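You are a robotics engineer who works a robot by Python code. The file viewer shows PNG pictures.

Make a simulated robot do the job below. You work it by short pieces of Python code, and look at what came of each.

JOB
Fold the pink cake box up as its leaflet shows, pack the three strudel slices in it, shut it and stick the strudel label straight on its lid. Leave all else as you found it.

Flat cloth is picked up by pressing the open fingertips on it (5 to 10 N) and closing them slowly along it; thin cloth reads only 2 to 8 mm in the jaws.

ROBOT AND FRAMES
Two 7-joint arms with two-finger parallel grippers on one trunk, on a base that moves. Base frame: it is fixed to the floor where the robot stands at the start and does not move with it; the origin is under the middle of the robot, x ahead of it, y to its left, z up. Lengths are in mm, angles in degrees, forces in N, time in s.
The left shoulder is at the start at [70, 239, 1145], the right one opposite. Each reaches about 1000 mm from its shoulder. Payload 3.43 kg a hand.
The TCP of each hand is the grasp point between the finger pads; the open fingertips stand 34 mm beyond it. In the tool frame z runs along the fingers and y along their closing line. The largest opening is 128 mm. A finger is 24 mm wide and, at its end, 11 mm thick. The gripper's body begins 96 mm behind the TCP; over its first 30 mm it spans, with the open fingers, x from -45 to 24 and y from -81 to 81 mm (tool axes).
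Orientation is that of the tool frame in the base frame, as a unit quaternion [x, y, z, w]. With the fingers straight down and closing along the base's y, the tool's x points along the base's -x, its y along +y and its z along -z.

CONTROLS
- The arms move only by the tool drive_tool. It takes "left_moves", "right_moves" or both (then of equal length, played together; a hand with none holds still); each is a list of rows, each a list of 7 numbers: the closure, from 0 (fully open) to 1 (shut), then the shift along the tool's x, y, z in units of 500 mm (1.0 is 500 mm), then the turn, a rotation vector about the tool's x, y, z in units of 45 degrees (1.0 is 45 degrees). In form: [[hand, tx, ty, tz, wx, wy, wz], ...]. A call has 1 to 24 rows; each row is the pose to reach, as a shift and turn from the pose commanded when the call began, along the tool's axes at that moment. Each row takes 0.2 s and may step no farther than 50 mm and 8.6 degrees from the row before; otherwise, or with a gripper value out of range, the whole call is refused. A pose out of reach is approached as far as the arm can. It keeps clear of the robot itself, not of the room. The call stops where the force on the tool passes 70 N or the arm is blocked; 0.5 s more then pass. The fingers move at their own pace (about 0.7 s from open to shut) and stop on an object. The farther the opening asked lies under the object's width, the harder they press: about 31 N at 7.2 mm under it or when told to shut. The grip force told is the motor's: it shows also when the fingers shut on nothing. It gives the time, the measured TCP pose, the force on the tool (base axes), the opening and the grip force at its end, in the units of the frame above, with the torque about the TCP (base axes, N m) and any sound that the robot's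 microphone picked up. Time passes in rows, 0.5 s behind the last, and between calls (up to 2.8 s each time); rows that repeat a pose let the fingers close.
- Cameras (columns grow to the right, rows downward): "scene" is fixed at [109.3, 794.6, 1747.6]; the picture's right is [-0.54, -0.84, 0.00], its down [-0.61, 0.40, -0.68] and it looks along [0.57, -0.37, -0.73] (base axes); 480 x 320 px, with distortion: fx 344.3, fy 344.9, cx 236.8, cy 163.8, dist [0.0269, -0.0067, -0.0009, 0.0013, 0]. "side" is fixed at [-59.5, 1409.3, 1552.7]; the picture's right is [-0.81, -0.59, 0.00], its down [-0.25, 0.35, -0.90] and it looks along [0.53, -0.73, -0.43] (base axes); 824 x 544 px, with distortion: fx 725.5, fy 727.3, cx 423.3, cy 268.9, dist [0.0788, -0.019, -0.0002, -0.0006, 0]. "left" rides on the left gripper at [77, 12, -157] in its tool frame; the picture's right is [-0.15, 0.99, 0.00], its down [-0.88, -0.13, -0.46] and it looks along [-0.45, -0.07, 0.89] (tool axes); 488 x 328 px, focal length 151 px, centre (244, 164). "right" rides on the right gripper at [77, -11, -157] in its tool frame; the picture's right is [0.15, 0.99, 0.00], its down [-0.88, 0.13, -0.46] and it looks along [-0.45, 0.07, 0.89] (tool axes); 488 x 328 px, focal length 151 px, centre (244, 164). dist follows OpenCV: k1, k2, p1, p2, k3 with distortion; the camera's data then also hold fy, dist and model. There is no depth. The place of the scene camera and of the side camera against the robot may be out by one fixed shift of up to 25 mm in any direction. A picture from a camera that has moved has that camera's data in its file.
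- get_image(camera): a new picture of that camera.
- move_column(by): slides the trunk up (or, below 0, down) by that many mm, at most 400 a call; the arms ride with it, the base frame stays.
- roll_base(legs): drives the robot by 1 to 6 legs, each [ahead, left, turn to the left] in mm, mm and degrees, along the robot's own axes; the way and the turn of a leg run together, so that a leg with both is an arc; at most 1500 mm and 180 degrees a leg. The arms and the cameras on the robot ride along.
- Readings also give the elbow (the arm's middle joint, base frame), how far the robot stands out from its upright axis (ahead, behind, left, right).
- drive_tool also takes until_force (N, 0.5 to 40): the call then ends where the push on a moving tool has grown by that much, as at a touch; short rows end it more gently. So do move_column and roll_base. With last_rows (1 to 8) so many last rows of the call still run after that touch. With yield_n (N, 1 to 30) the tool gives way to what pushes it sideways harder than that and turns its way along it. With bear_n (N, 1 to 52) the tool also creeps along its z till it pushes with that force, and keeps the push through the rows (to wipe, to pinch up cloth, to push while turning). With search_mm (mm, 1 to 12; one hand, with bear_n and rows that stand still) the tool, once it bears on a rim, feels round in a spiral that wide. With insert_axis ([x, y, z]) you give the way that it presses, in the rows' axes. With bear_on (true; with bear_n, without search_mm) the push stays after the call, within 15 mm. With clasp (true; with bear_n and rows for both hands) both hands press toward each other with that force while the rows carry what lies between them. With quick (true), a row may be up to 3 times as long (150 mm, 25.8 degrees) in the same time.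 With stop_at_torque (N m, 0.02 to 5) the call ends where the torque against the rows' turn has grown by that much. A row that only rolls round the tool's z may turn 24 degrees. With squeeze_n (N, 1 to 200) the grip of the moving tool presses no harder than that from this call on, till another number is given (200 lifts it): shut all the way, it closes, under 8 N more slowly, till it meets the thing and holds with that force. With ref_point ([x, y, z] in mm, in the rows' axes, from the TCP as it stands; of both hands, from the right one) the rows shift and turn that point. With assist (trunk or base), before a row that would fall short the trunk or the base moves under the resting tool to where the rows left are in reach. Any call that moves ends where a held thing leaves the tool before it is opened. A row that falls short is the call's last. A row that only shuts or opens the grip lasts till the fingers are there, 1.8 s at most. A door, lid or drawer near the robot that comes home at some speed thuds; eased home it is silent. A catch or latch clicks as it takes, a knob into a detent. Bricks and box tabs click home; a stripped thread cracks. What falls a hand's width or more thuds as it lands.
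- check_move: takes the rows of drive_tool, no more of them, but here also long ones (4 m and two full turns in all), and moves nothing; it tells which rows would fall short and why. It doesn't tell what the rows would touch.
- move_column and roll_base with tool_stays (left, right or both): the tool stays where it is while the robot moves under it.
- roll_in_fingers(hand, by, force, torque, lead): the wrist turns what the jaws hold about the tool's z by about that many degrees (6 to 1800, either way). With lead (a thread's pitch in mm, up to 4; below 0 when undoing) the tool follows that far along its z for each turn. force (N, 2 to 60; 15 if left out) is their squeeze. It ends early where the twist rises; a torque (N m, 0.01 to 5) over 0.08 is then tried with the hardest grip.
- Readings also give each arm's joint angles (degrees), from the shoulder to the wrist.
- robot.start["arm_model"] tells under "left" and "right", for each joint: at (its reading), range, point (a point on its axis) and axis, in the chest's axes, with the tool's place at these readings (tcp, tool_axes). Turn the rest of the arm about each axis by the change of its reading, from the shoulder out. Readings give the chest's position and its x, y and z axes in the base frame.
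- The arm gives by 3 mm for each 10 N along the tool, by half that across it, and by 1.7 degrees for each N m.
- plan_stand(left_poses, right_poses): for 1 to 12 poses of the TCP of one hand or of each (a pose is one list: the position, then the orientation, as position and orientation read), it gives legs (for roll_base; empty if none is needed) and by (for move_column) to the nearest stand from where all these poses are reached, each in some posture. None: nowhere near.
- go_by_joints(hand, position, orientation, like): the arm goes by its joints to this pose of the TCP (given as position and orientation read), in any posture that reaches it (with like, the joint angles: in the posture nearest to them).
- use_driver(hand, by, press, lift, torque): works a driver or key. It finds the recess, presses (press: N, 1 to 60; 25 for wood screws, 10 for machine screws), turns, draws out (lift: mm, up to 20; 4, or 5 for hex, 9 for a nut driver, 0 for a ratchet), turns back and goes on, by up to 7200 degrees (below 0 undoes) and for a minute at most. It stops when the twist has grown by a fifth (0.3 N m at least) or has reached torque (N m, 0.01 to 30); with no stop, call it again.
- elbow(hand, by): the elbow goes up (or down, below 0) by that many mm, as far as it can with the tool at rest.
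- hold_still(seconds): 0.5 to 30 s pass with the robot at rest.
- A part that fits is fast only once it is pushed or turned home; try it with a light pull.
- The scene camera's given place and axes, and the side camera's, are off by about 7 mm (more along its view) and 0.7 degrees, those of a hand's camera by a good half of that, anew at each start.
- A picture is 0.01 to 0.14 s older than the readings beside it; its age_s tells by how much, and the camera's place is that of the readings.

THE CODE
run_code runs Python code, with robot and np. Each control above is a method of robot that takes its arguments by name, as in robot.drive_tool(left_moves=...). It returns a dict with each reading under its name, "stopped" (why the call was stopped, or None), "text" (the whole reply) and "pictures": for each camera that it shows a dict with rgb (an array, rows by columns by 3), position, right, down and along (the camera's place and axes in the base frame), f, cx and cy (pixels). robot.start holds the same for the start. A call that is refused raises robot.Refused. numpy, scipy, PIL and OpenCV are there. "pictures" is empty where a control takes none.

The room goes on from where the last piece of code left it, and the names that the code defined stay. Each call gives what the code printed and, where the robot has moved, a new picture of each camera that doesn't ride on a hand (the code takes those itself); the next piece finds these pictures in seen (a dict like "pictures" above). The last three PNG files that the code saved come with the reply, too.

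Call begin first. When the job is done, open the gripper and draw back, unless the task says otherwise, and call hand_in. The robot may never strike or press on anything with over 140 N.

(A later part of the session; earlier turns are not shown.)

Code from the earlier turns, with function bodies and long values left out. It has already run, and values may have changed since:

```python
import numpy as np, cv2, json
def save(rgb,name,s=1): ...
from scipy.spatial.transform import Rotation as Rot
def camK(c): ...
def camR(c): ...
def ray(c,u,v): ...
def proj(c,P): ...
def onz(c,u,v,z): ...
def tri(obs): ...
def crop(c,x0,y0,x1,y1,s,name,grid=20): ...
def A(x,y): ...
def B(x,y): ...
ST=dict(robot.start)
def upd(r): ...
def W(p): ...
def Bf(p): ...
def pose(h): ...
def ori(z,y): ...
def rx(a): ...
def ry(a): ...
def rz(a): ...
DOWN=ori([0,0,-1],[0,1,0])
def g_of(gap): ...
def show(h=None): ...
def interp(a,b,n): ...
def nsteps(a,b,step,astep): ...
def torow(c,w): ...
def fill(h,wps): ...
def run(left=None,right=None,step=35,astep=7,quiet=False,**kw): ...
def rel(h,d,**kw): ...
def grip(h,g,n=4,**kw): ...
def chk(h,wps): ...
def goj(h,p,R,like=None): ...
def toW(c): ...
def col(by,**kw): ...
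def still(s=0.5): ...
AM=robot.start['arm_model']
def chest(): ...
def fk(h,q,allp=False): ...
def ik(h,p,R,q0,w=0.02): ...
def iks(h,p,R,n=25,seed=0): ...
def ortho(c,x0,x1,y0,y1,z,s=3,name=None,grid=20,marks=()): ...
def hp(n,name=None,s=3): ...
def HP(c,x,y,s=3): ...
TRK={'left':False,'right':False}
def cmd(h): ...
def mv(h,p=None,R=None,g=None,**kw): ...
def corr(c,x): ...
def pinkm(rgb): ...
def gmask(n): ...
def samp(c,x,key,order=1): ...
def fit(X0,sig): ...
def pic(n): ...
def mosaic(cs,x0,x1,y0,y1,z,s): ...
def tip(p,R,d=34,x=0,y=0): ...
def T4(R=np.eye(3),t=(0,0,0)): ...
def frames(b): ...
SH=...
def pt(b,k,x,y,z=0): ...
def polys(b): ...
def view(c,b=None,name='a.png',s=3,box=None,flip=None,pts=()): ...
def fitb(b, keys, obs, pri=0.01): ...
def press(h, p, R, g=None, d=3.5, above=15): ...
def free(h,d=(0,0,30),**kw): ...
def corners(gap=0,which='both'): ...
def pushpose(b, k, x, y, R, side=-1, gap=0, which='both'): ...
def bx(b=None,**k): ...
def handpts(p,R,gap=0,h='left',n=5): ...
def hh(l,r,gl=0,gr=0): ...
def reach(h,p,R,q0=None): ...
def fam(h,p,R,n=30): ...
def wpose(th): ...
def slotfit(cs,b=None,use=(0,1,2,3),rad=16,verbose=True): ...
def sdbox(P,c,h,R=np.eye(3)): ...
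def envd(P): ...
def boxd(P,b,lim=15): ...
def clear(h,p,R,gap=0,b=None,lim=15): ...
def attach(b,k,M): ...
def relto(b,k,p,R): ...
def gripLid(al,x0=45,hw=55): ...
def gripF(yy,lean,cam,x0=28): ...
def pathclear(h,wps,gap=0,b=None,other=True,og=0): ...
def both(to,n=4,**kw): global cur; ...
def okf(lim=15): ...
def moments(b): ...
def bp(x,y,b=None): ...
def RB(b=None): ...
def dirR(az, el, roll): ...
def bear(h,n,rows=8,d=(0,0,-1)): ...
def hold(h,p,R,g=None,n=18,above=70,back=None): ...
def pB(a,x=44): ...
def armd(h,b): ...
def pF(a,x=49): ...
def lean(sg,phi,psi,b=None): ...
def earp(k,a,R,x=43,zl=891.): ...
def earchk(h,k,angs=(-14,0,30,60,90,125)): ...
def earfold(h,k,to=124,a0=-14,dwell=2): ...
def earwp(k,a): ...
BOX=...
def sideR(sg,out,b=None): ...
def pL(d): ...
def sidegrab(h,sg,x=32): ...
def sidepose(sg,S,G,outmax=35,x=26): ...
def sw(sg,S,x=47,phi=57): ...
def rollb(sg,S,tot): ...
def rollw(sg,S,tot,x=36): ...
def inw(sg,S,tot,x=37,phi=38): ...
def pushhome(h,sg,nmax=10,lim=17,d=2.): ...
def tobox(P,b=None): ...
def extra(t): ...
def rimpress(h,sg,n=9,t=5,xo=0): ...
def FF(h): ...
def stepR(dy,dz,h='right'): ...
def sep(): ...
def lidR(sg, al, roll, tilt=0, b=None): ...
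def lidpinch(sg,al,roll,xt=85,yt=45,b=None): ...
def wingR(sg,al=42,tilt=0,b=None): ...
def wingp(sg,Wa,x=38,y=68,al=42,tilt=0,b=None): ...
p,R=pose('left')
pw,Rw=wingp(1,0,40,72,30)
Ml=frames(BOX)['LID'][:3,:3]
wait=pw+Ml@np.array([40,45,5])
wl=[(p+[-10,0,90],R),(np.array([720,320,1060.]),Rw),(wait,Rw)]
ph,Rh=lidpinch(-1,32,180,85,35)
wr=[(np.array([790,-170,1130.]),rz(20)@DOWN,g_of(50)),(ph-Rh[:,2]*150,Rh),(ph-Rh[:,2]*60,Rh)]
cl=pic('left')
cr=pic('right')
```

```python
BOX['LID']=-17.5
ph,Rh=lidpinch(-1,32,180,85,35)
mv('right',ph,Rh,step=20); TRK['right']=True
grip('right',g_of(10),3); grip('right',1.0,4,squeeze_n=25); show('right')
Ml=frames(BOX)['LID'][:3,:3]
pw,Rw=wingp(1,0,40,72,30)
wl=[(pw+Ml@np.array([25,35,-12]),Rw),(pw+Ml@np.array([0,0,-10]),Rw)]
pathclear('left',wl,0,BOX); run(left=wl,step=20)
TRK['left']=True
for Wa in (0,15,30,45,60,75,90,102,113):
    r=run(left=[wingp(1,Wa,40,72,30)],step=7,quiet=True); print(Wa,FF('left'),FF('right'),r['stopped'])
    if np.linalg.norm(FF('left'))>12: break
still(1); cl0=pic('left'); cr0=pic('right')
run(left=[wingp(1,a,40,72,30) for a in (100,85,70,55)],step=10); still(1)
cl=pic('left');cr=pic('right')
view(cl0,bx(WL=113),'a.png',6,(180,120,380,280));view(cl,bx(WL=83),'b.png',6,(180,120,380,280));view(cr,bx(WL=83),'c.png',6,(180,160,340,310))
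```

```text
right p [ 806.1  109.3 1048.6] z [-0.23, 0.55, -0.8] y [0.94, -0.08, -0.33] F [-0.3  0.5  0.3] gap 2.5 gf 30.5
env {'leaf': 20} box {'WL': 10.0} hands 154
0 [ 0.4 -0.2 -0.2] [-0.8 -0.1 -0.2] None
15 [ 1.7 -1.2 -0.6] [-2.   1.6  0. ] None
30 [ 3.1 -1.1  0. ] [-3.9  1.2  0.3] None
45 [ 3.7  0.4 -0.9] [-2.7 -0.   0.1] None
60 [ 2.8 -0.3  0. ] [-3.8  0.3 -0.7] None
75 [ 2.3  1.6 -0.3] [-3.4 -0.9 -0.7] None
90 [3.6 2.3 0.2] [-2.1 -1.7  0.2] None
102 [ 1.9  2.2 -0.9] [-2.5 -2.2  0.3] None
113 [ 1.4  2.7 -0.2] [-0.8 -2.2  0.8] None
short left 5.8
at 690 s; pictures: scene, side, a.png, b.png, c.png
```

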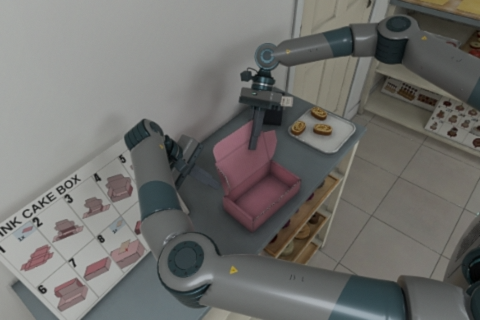

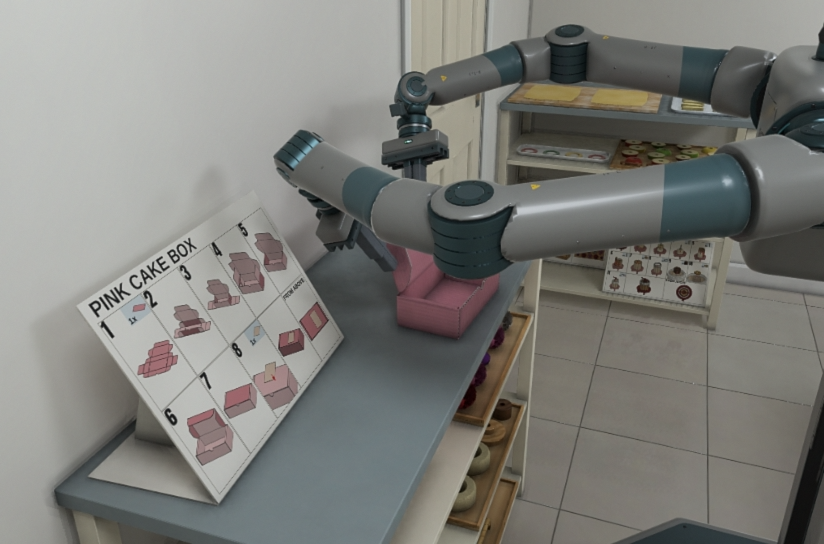

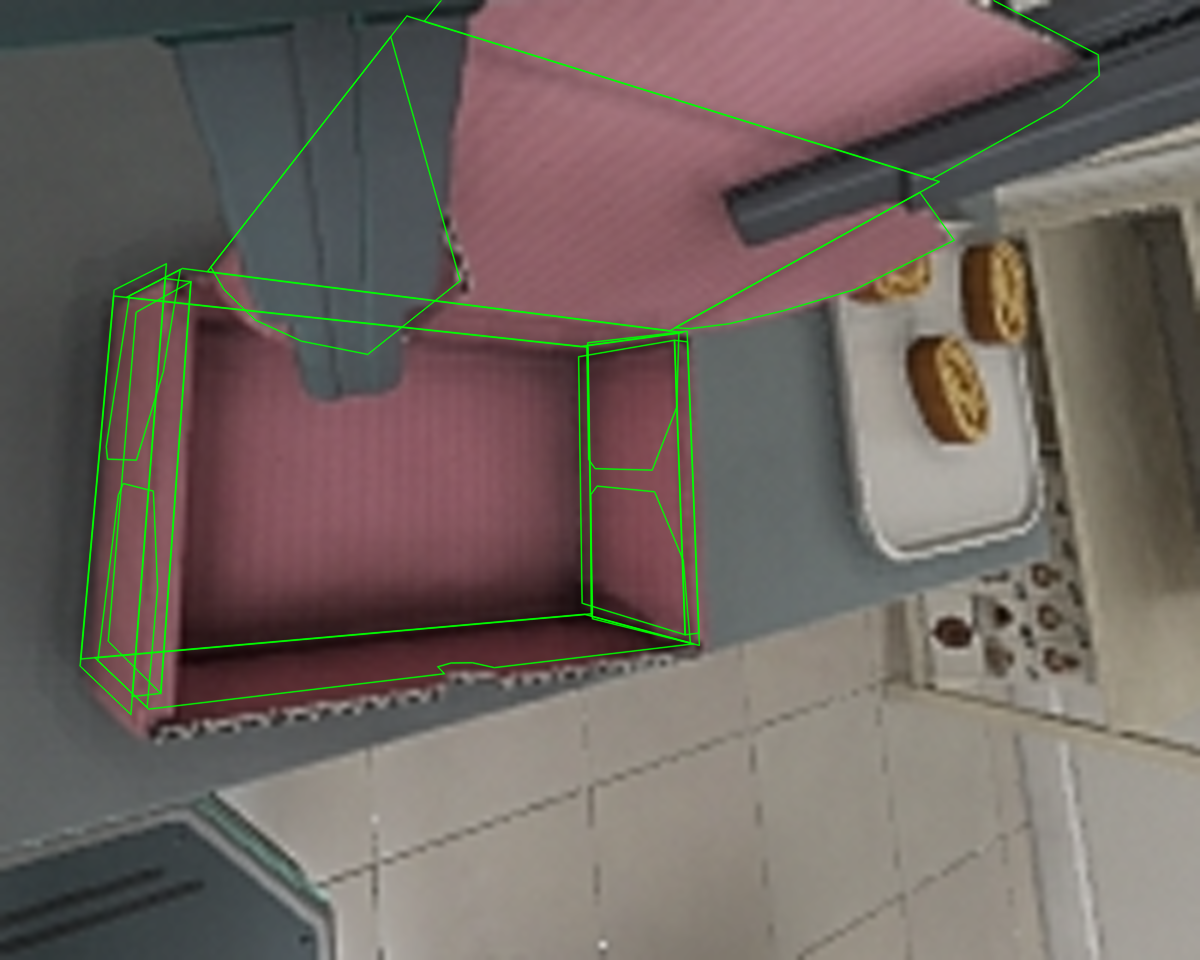

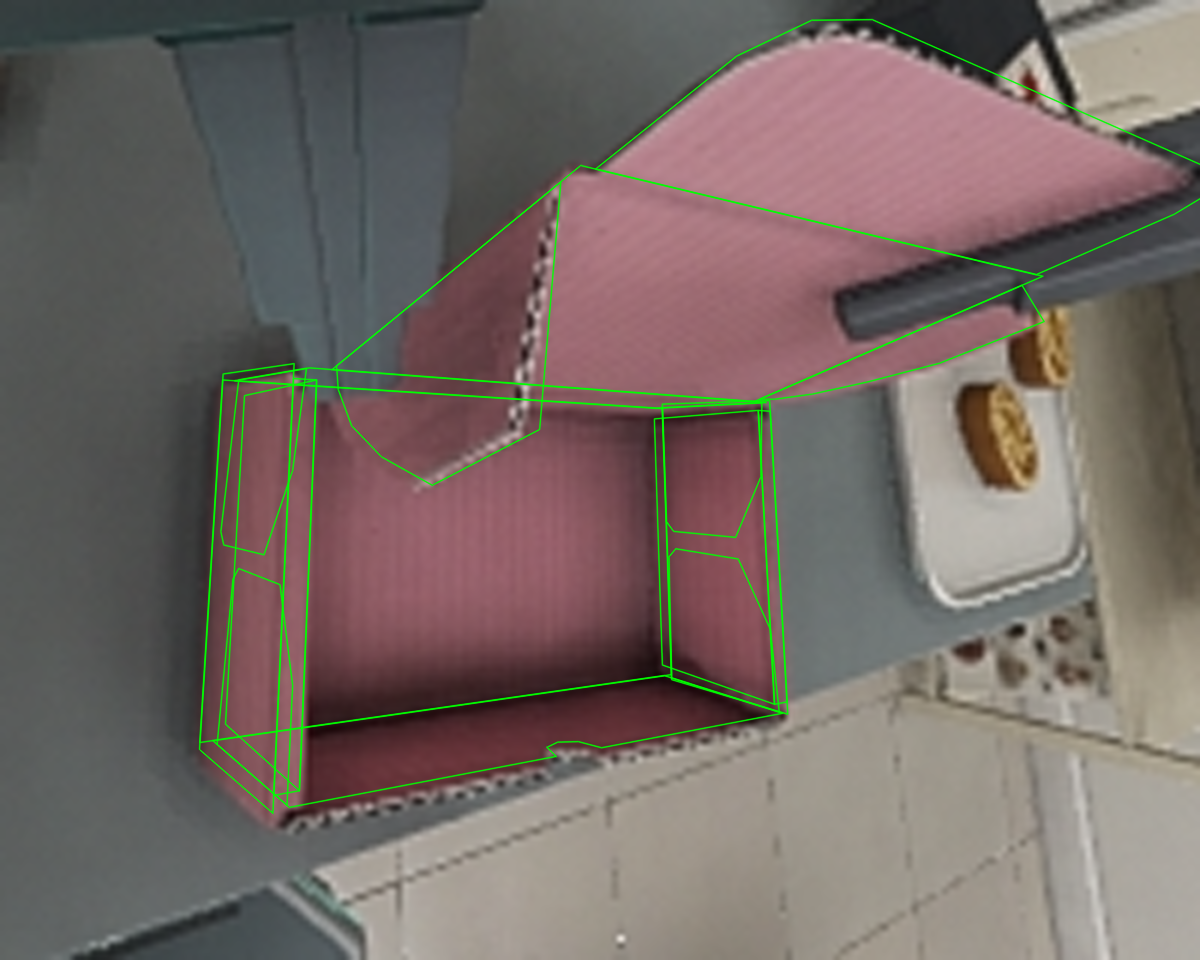

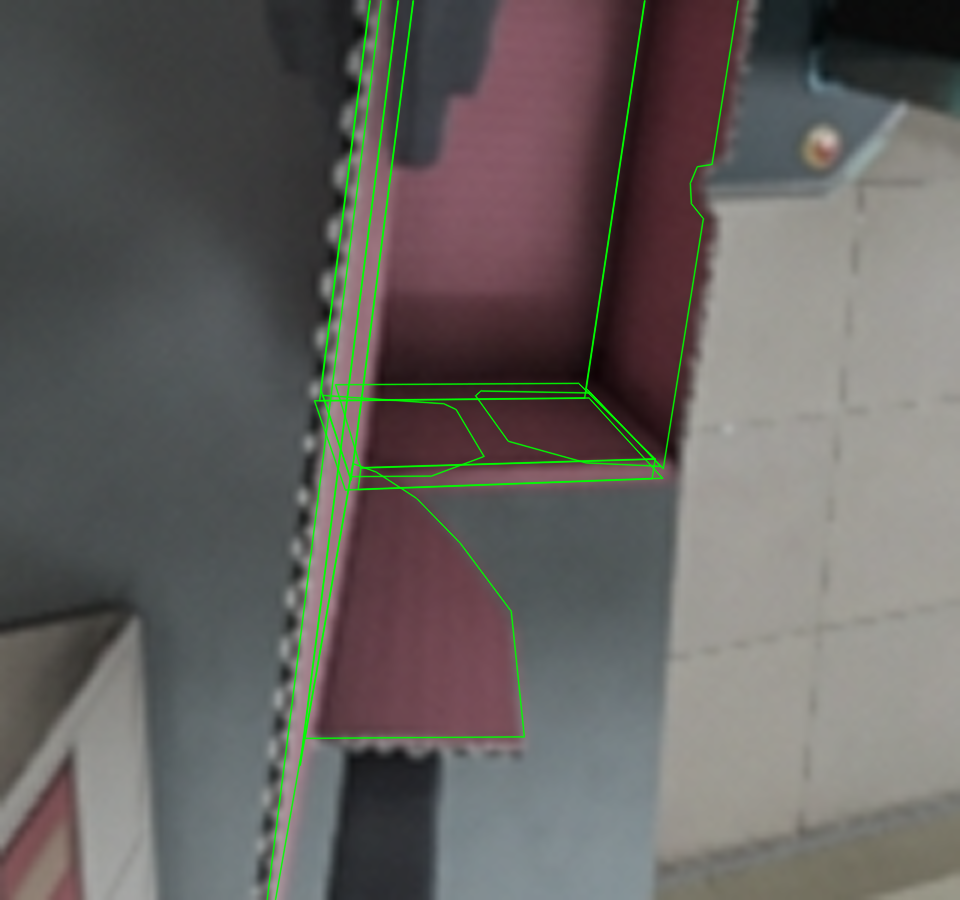

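```python
view(cl,None,None,6,(180,120,380,280)); B1=cl['back']; view(cr,None,None,6,(180,160,340,310)); B2=cr['back']
obs=[(B1(515,435),'WL',50,-91),(B1(420,486),'WL',50,-51),(B1(557,185),'WL',0,-108),(B1(285,823),'F',59,-105.3),(B1(786,714),'F',59,105.3),(B1(1040,275),'LID',114.5,-97.7),
     (B2(523,750),'WL',50,-91),(B2(676,470),'F',59,-105.3),(B1(766,402),'B',59.5,-105.3)]
b=fitb(bx(WL=78),['x','y','yaw','LID','WL'],obs); BOX.update(b)
for Wa in (80,95,105,114,121):
    r=run(left=[wingp(1,Wa,40,72,30)],step=7,quiet=True); print(Wa,FF('left'),FF('right'),r['stopped'])
still(1)
run(left=[wingp(1,a,40,72,30) for a in (105,90,75,58)],step=10); still(1)
cl=pic('left');cr=pic('right')
view(cl,bx(WL=85),'b.png',6,(180,120,380,280));view(cr,bx(WL=85),'c.png',6,(180,160,340,310))
```

```text
{'x': 712.9, 'y': 169.4, 'yaw': -4.6, 'LID': -18.4, 'WL': 78.4} res [-1.1  0.5  0.6 -0.8  0.4 -0.3 -0.7  0.7  0.5 -0.3  0.3  0.1 -0.2 -0.7
  1.   0.5  0.2 -0.5]
80 [ 0.3  1.  -0.4] [-0.6 -1.1  0.7] None
95 [1.2 1.6 0.4] [-1.2 -0.5  0.2] None
105 [0.6 1.1 0. ] [-0.7 -1.3 -0.7] None
114 [0.7 2.8 0.3] [-1.5 -2.1 -0.6] None
121 [0.4 2.4 0.3] [-0.8 -1.9 -0.4] None
short left 5.6
at 699 s; pictures: scene, side, b.png, c.png
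```

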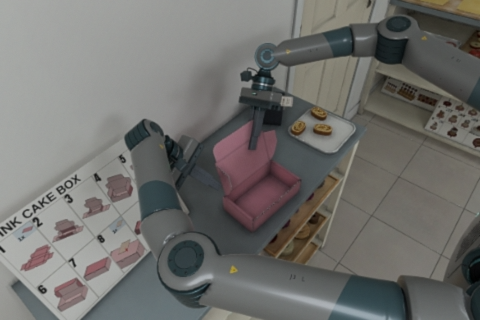

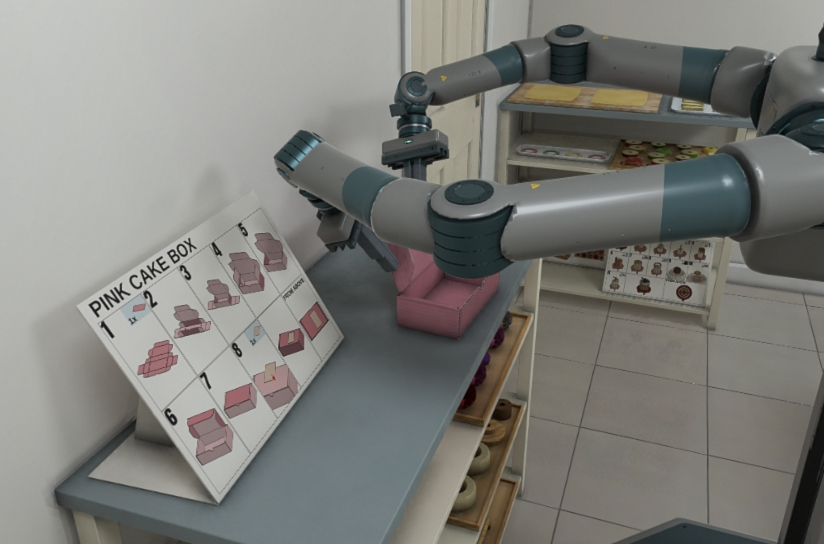

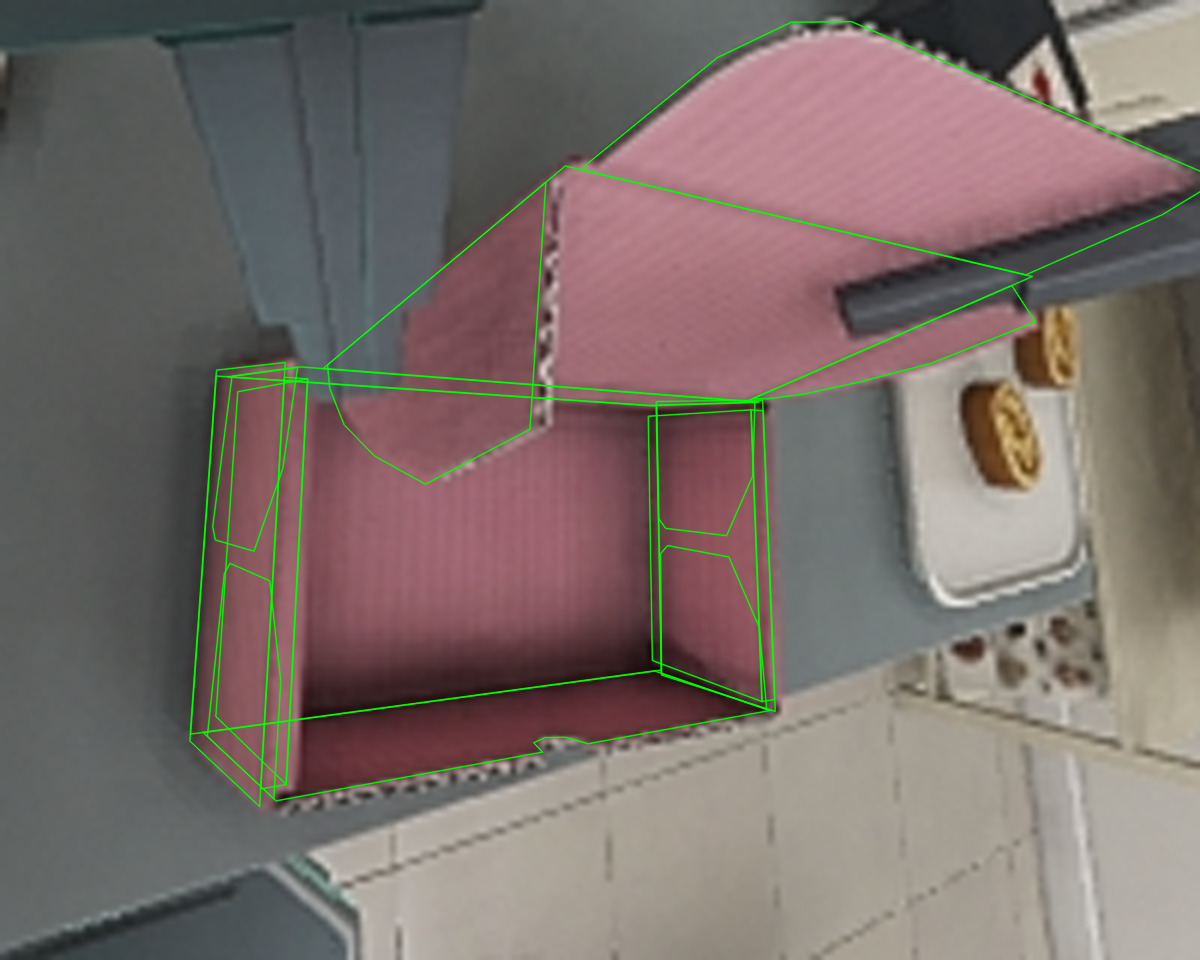

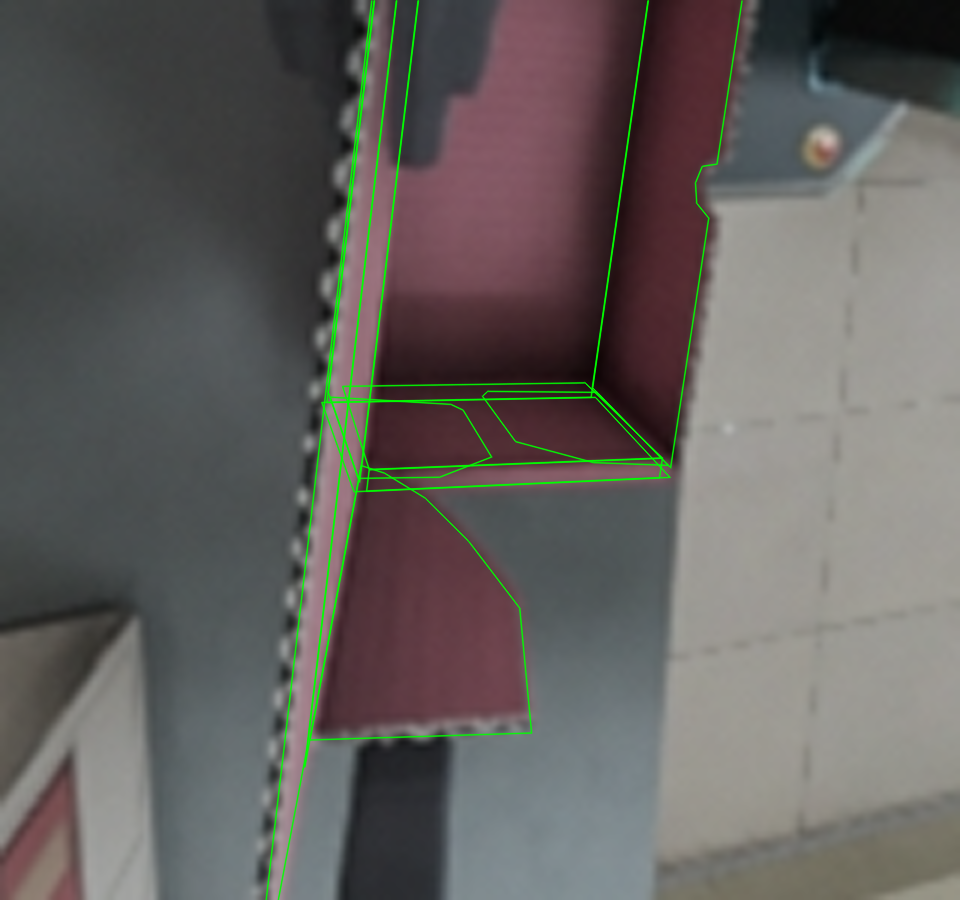

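```python
BOX.update(WL=86.5,x=713.5,y=168.8)
TRK['left']=False
grip('right',g_of(45),4); TRK['right']=False
p,R=pose('right'); Ml=frames(BOX)['LID'][:3,:3]
pw,Rw=wingp(-1,0,40,72,30)
wr=[(p-R[:,2]*110,R),(pw+Ml@np.array([75,-60,-12]),Rw,1.0),(pw+Ml@np.array([25,-35,-12]),Rw)]
pathclear('right',wr[:1],45,BOX);pathclear('right',wr,45,BOX); chk('right',wr); run(right=wr[:1],step=20); run(right=wr[1:])
ph,Rh=lidpinch(1,32,180,85,35); p,R=pose('left')
wl=[(p+Ml@np.array([70,25,0]),R),(ph-Rh[:,2]*140,Rh,g_of(50)),(ph-Rh[:,2]*60,Rh)]
pathclear('left',wl,0,BOX);pathclear('left',wl,50,BOX); chk('left',wl)
show()
```

```text
env {} box {'T': 19.3} hands 152
env {} box {'T': 19.3} hands 152
every row is in reach
env {} box {'T': -1.2, 'LID': 13.8} hands 226
env {} box {'LID': 9.3, 'T': 15.3, 'WL': -1.1} hands 226
every row is in reach
left p [ 793.9  305.9 1034.8] z [-0.33, -0.48, -0.82] y [-0.1, 0.88, -0.47] F [-0.6  0.2  0. ] gap 0.1 gf 19.5
right p [ 822.1  -33.2 1054.1] z [-0.24, 0.53, -0.82] y [0.24, 0.85, 0.48] F [ 0.4 -0.  -0.4] gap 0.0 gf 2.0
at 707 s; pictures: scene, side
```

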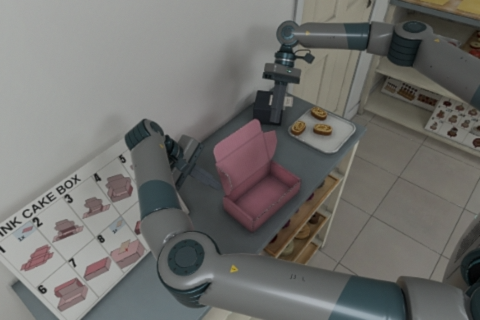

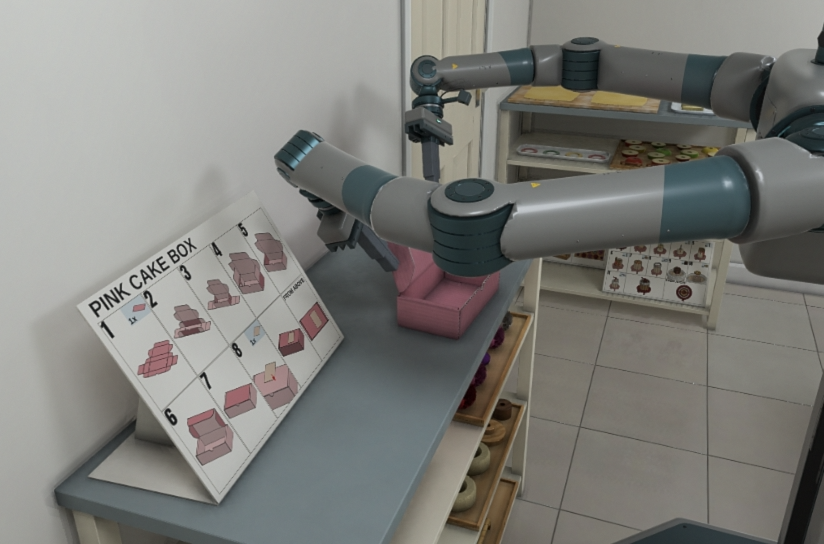

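```python
wl=[(p+Ml@np.array([70,25,0]),R),(ph-Rh[:,2]*140,Rh)]
pathclear('left',wl,0,BOX); run(left=wl); grip('left',g_of(50),2)
pathclear('left',[(ph,Rh)],50,BOX); mv('left',ph-Rh[:,2]*70,Rh); still(.5)
cl=pic('left');cr=pic('right')
view(cl,BOX,'a.png');view(cr,BOX,'b.png');show()
```

```text
env {} box {} hands 273
env {} box {} hands 192
left p [ 834.7  249.3 1105.3] z [-0.32, -0.5, -0.8] y [-0.94, 0.08, 0.33] F [-0.8  0.8  0.1] gap 49.7 gf 0.1
right p [ 822.4  -33.3 1053. ] z [-0.24, 0.53, -0.82] y [0.24, 0.85, 0.48] F [ 0.   0.  -0.6] gap 0.0 gf 1.3
at 714 s; pictures: scene, side, a.png, b.png
```

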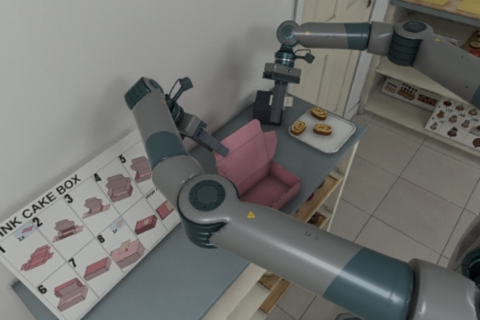

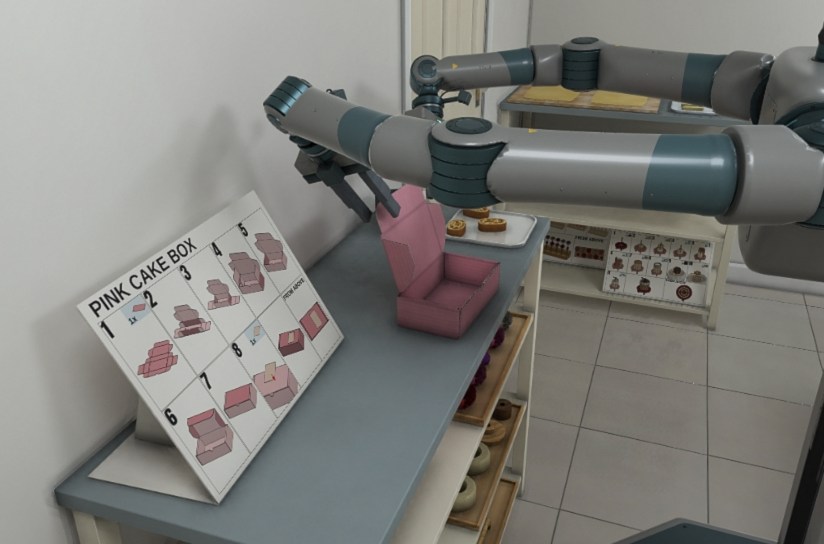

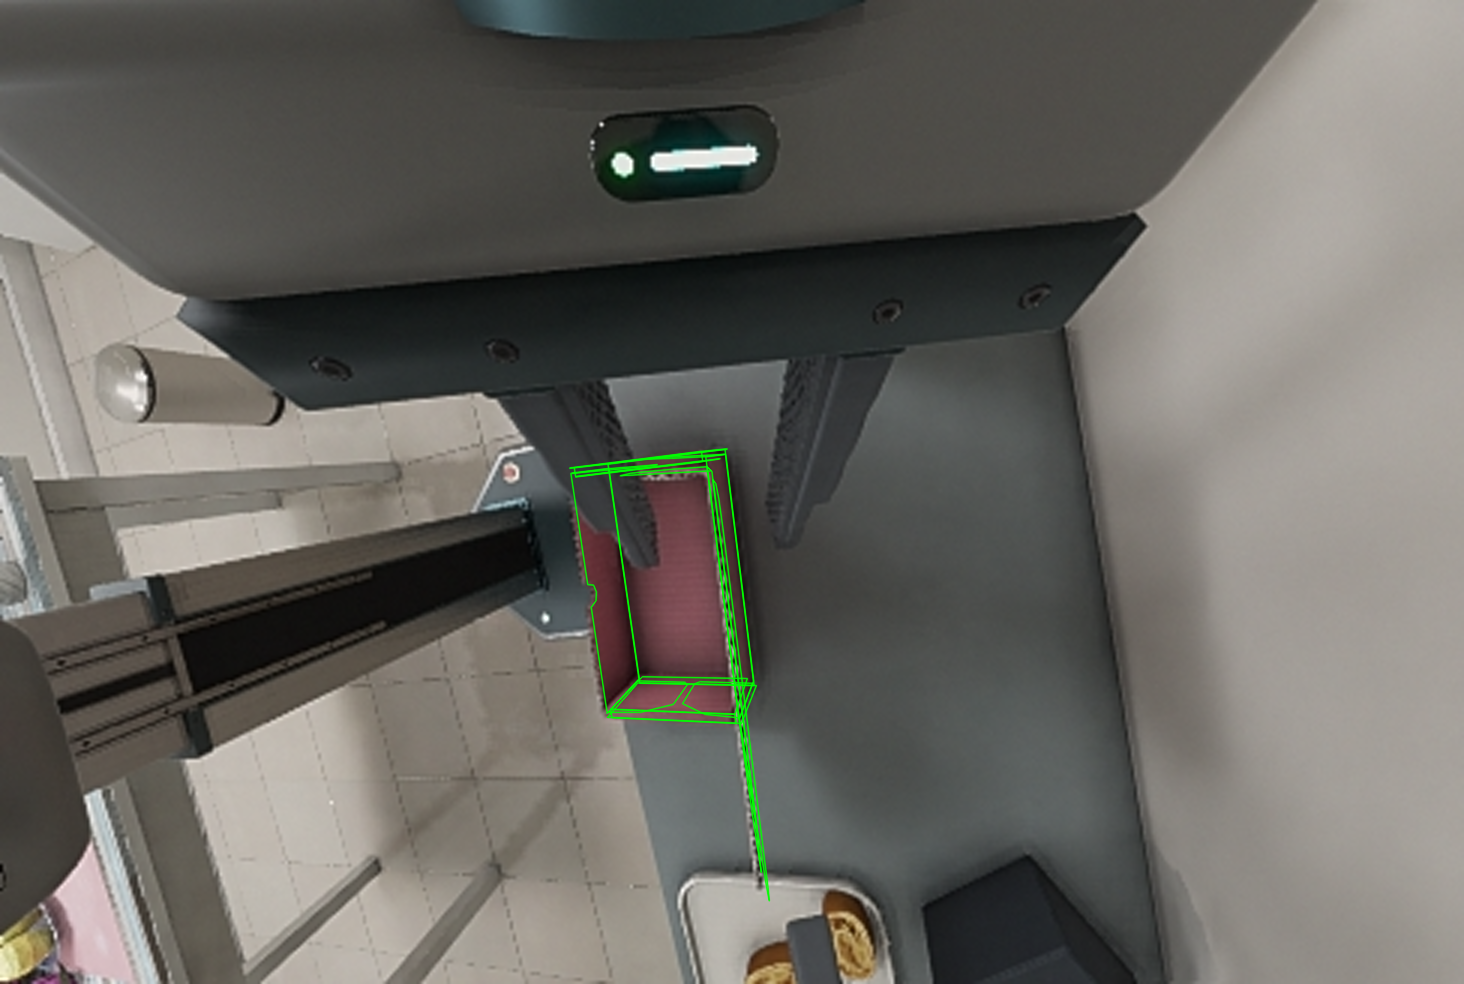

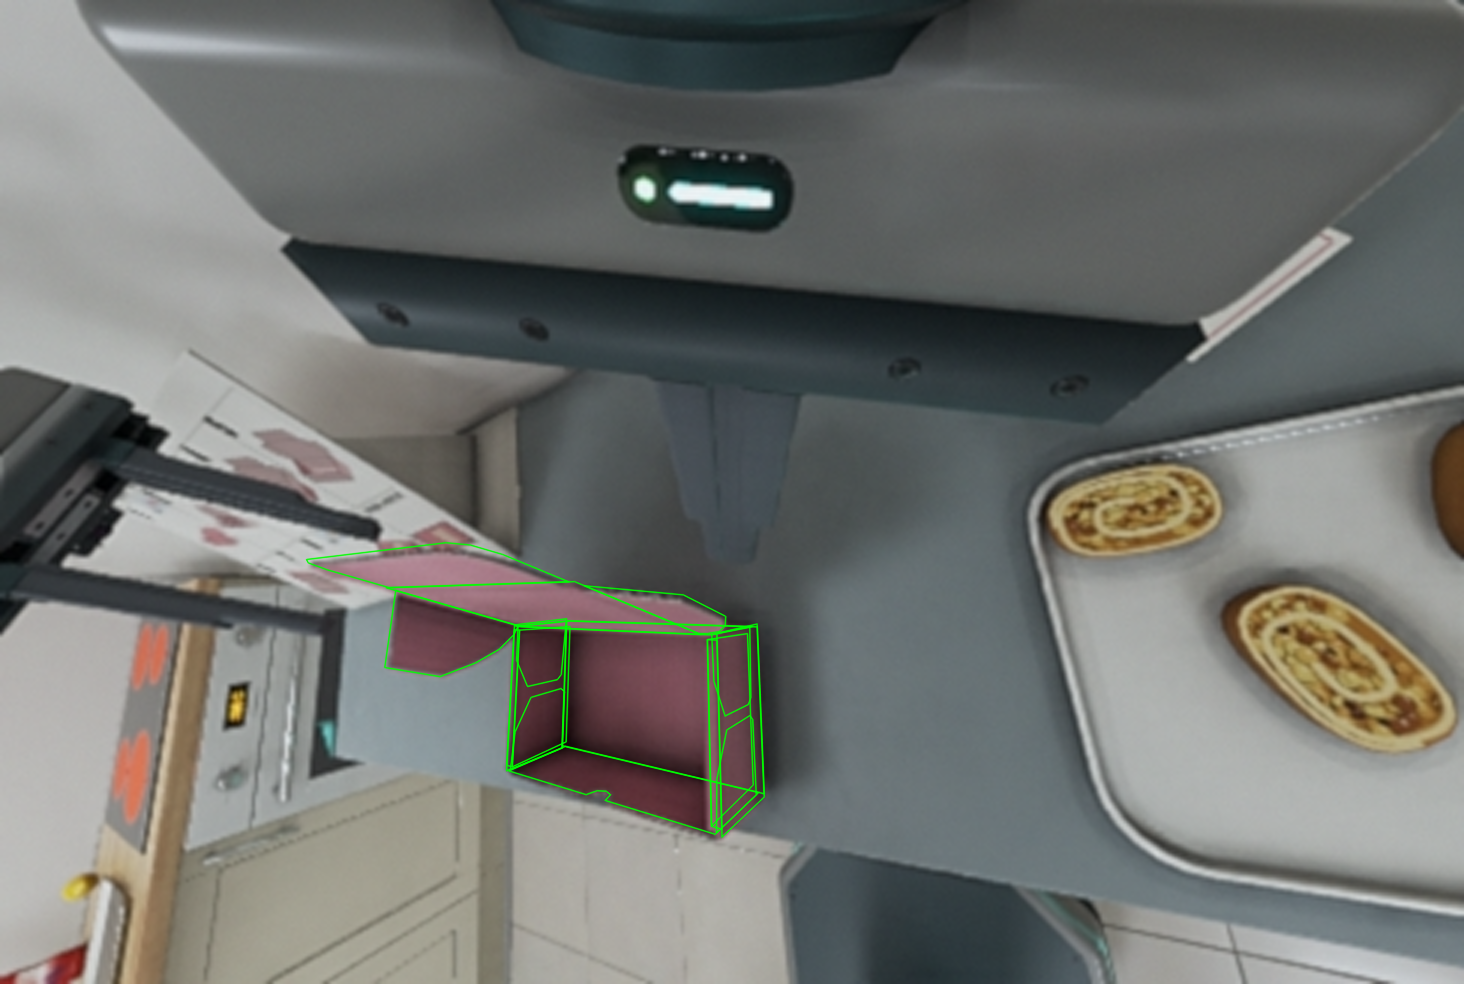

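```python
ctray2=cr
BOX.update(LID=-17.8,x=713.)
ph,Rh=lidpinch(1,32,180,85,35)
mv('left',ph,Rh,step=20); TRK['left']=True
grip('left',g_of(10),3); grip('left',1.0,4,squeeze_n=25); show('left')
Ml=frames(BOX)['LID'][:3,:3]
pw,Rw=wingp(-1,0,40,72,30)
run(right=[(pw+Ml@np.array([0,0,-10]),Rw)],step=15)
TRK['right']=True
for Wa in (0,15,30,45,60,75,90,102,110,117):
    r=run(right=[wingp(-1,Wa,40,72,30)],step=7,quiet=True); print(Wa,FF('right'),FF('left'),r['stopped'])
    if np.linalg.norm(FF('right'))>12: break
still(1)
run(right=[wingp(-1,a,40,72,30) for a in (100,85,70,58)],step=10); still(1)
cl=pic('left');cr=pic('right')
view(cl,bx(WR=83),'b.png',6,(150,160,310,310));view(cr,bx(WR=83),'c.png',6,(100,120,300,280))
```

```text
left p [ 813.8  212.6 1045.1] z [-0.32, -0.51, -0.8] y [-0.94, 0.08, 0.33] F [ 0.3 -0.6  0.2] gap 2.1 gf 31.1
0 [ 0.3  0.4 -0.2] [-0.5 -0.5  0.1] None
15 [ 2.4  1.5 -0.6] [-2.1 -2.   0.4] None
30 [ 3.2  1.4 -0.6] [-2.7 -1.   0.9] None
45 [ 1.8 -1.   0.9] [-3.9  1.   0.1] None
60 [ 1.9 -1.3  1. ] [-2.4  0.5  0.7] None
75 [ 2.5 -1.1 -0.1] [-2.4  1.   1.4] None
90 [ 0.9 -1.8 -0.3] [-1.2  1.8  0.3] None
102 [ 1.  -1.6 -0.1] [-1.8  2.5  1.9] None
110 [ 1.8 -1.3 -0.4] [-1.6  3.3  0.3] None
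117 [ 1.2 -2.9  0.8] [-1.2  2.   0.8] None
at 732 s; pictures: scene, side, b.png, c.png
```

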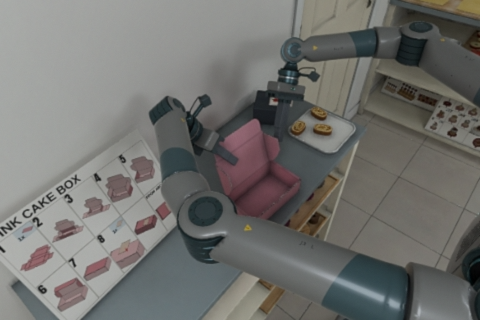

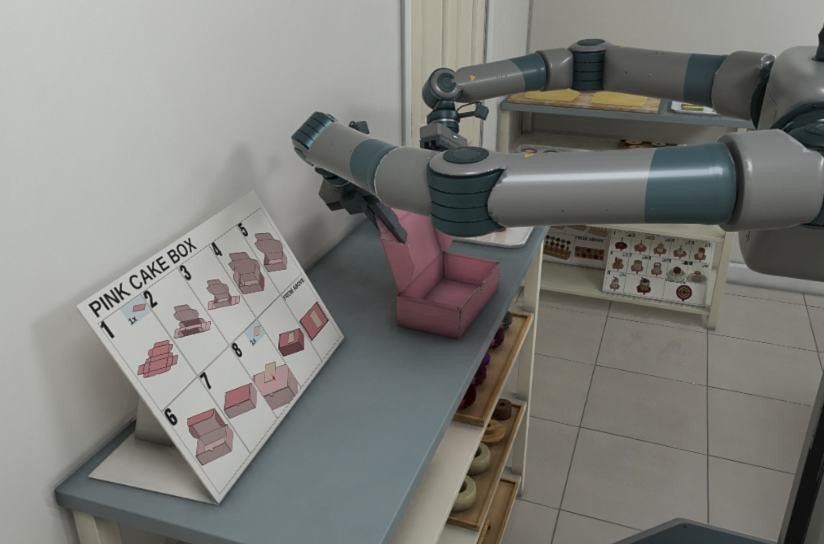

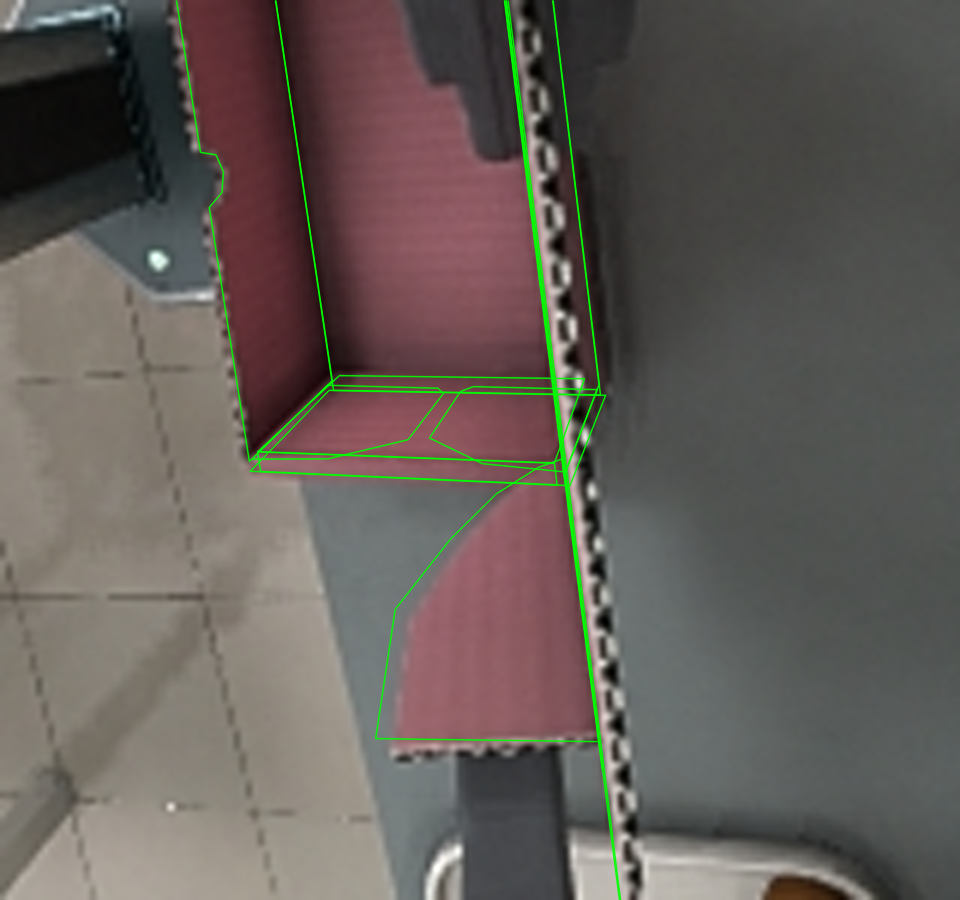

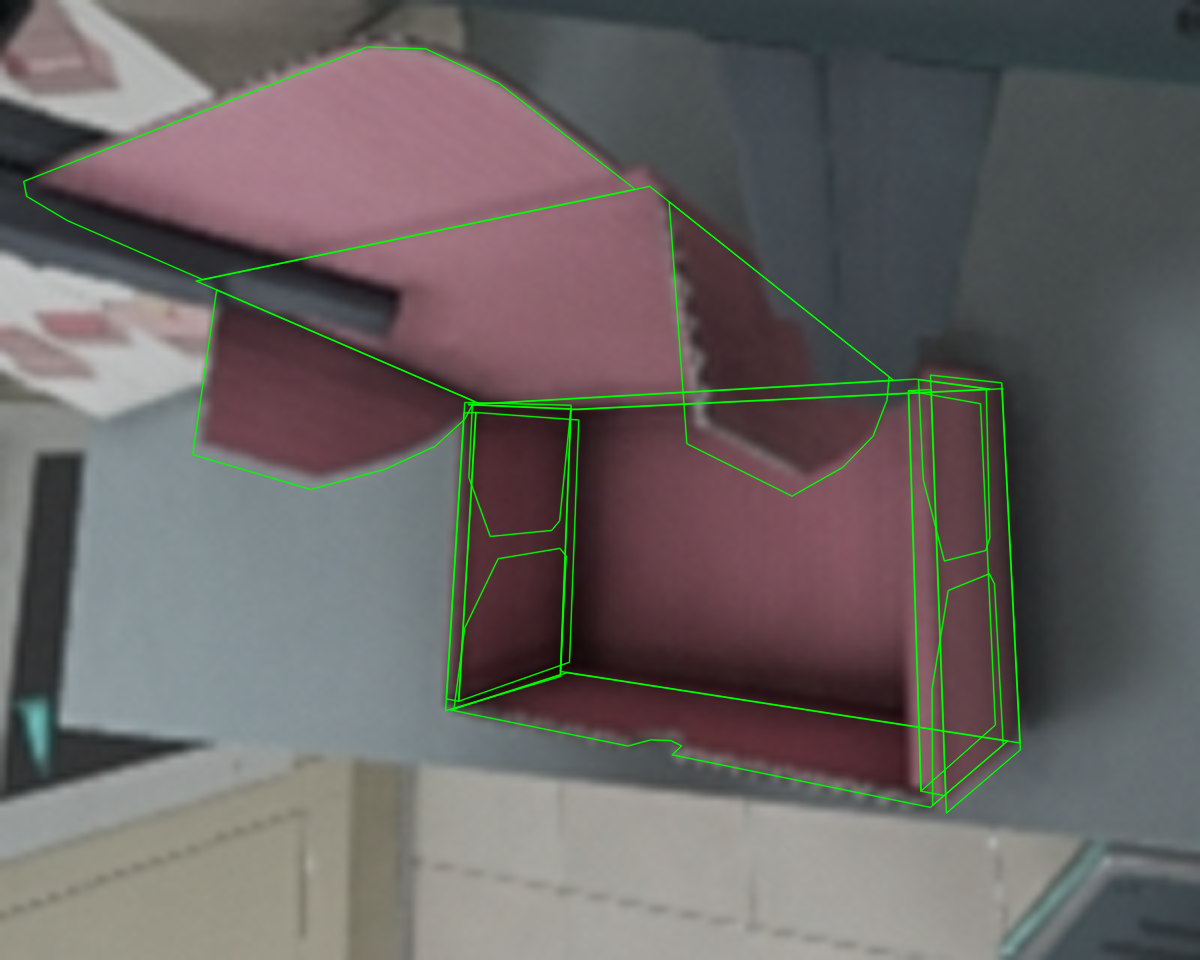

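```python
view(cl,None,None,6,(150,160,310,310)); B1=cl['back']; view(cr,None,None,6,(100,120,300,280)); B2=cr['back']
obs=[(B1(394,752),'WR',50,91),(B1(410,622),'WR',50,51),(B1(246,460),'F',59,105.3),(B2(702,424),'WR',50,91),(B2(808,478),'WR',50,51),(B2(662,195),'WR',0,108),(B2(642,172),'LID',114.5,-97.7),(B2(203,444),'WL',50,-91),(B2(318,477),'WL',50,-51),(B2(452,706),'F',59,-105.3),(B2(922,800),'F',59,105.3)]
b=fitb(bx(WR=78),['x','y','yaw','LID','WL','WR'],obs); BOX.update(b)
tgt=117+(86-b['WR'])/0.86-1; print(tgt)
for Wa in (80,95,105,114,min(tgt,126)):
    r=run(right=[wingp(-1,Wa,40,72,30)],step=7,quiet=True); print(Wa,FF('right'),FF('left'),r['stopped'])
still(1)
run(right=[wingp(-1,a,40,72,30) for a in (105,90,75,58)],step=10); still(1)
cl=pic('left');cr=pic('right')
view(cl,bx(WR=86),'b.png',6,(150,160,310,310));view(cr,bx(WR=86),'c.png',6,(100,120,300,280))
```

```text
{'x': 714.7, 'y': 170.8, 'yaw': -4.6, 'LID': -18.6, 'WL': 96.0, 'WR': 75.9} res [ 0.  -0.6  0.3 -0.2 -1.   0.7  0.1  0.1  0.5 -0.5 -0.1  0.7 -0.3 -0.4
  0.1 -0.  -0.3 -0.8  0.9  0.2 -0.1  0.1]
127.70421795628297
80 [ 0.5 -0.5  0.7] [ 1.1 -0.6  0.8] None
95 [ 0.4 -1.8 -0.1] [-0.5  2.6  0.6] None
105 [ 1.1 -0.6 -0.1] [-0.9  0.9  1. ] None
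114 [ 0.5 -1.6  0.5] [-1.4  1.3  0. ] None
126 [-0.7 -1.9  2.5] [ 0.1  3.2 -0.1] None
at 740 s; pictures: scene, side, b.png, c.png
```

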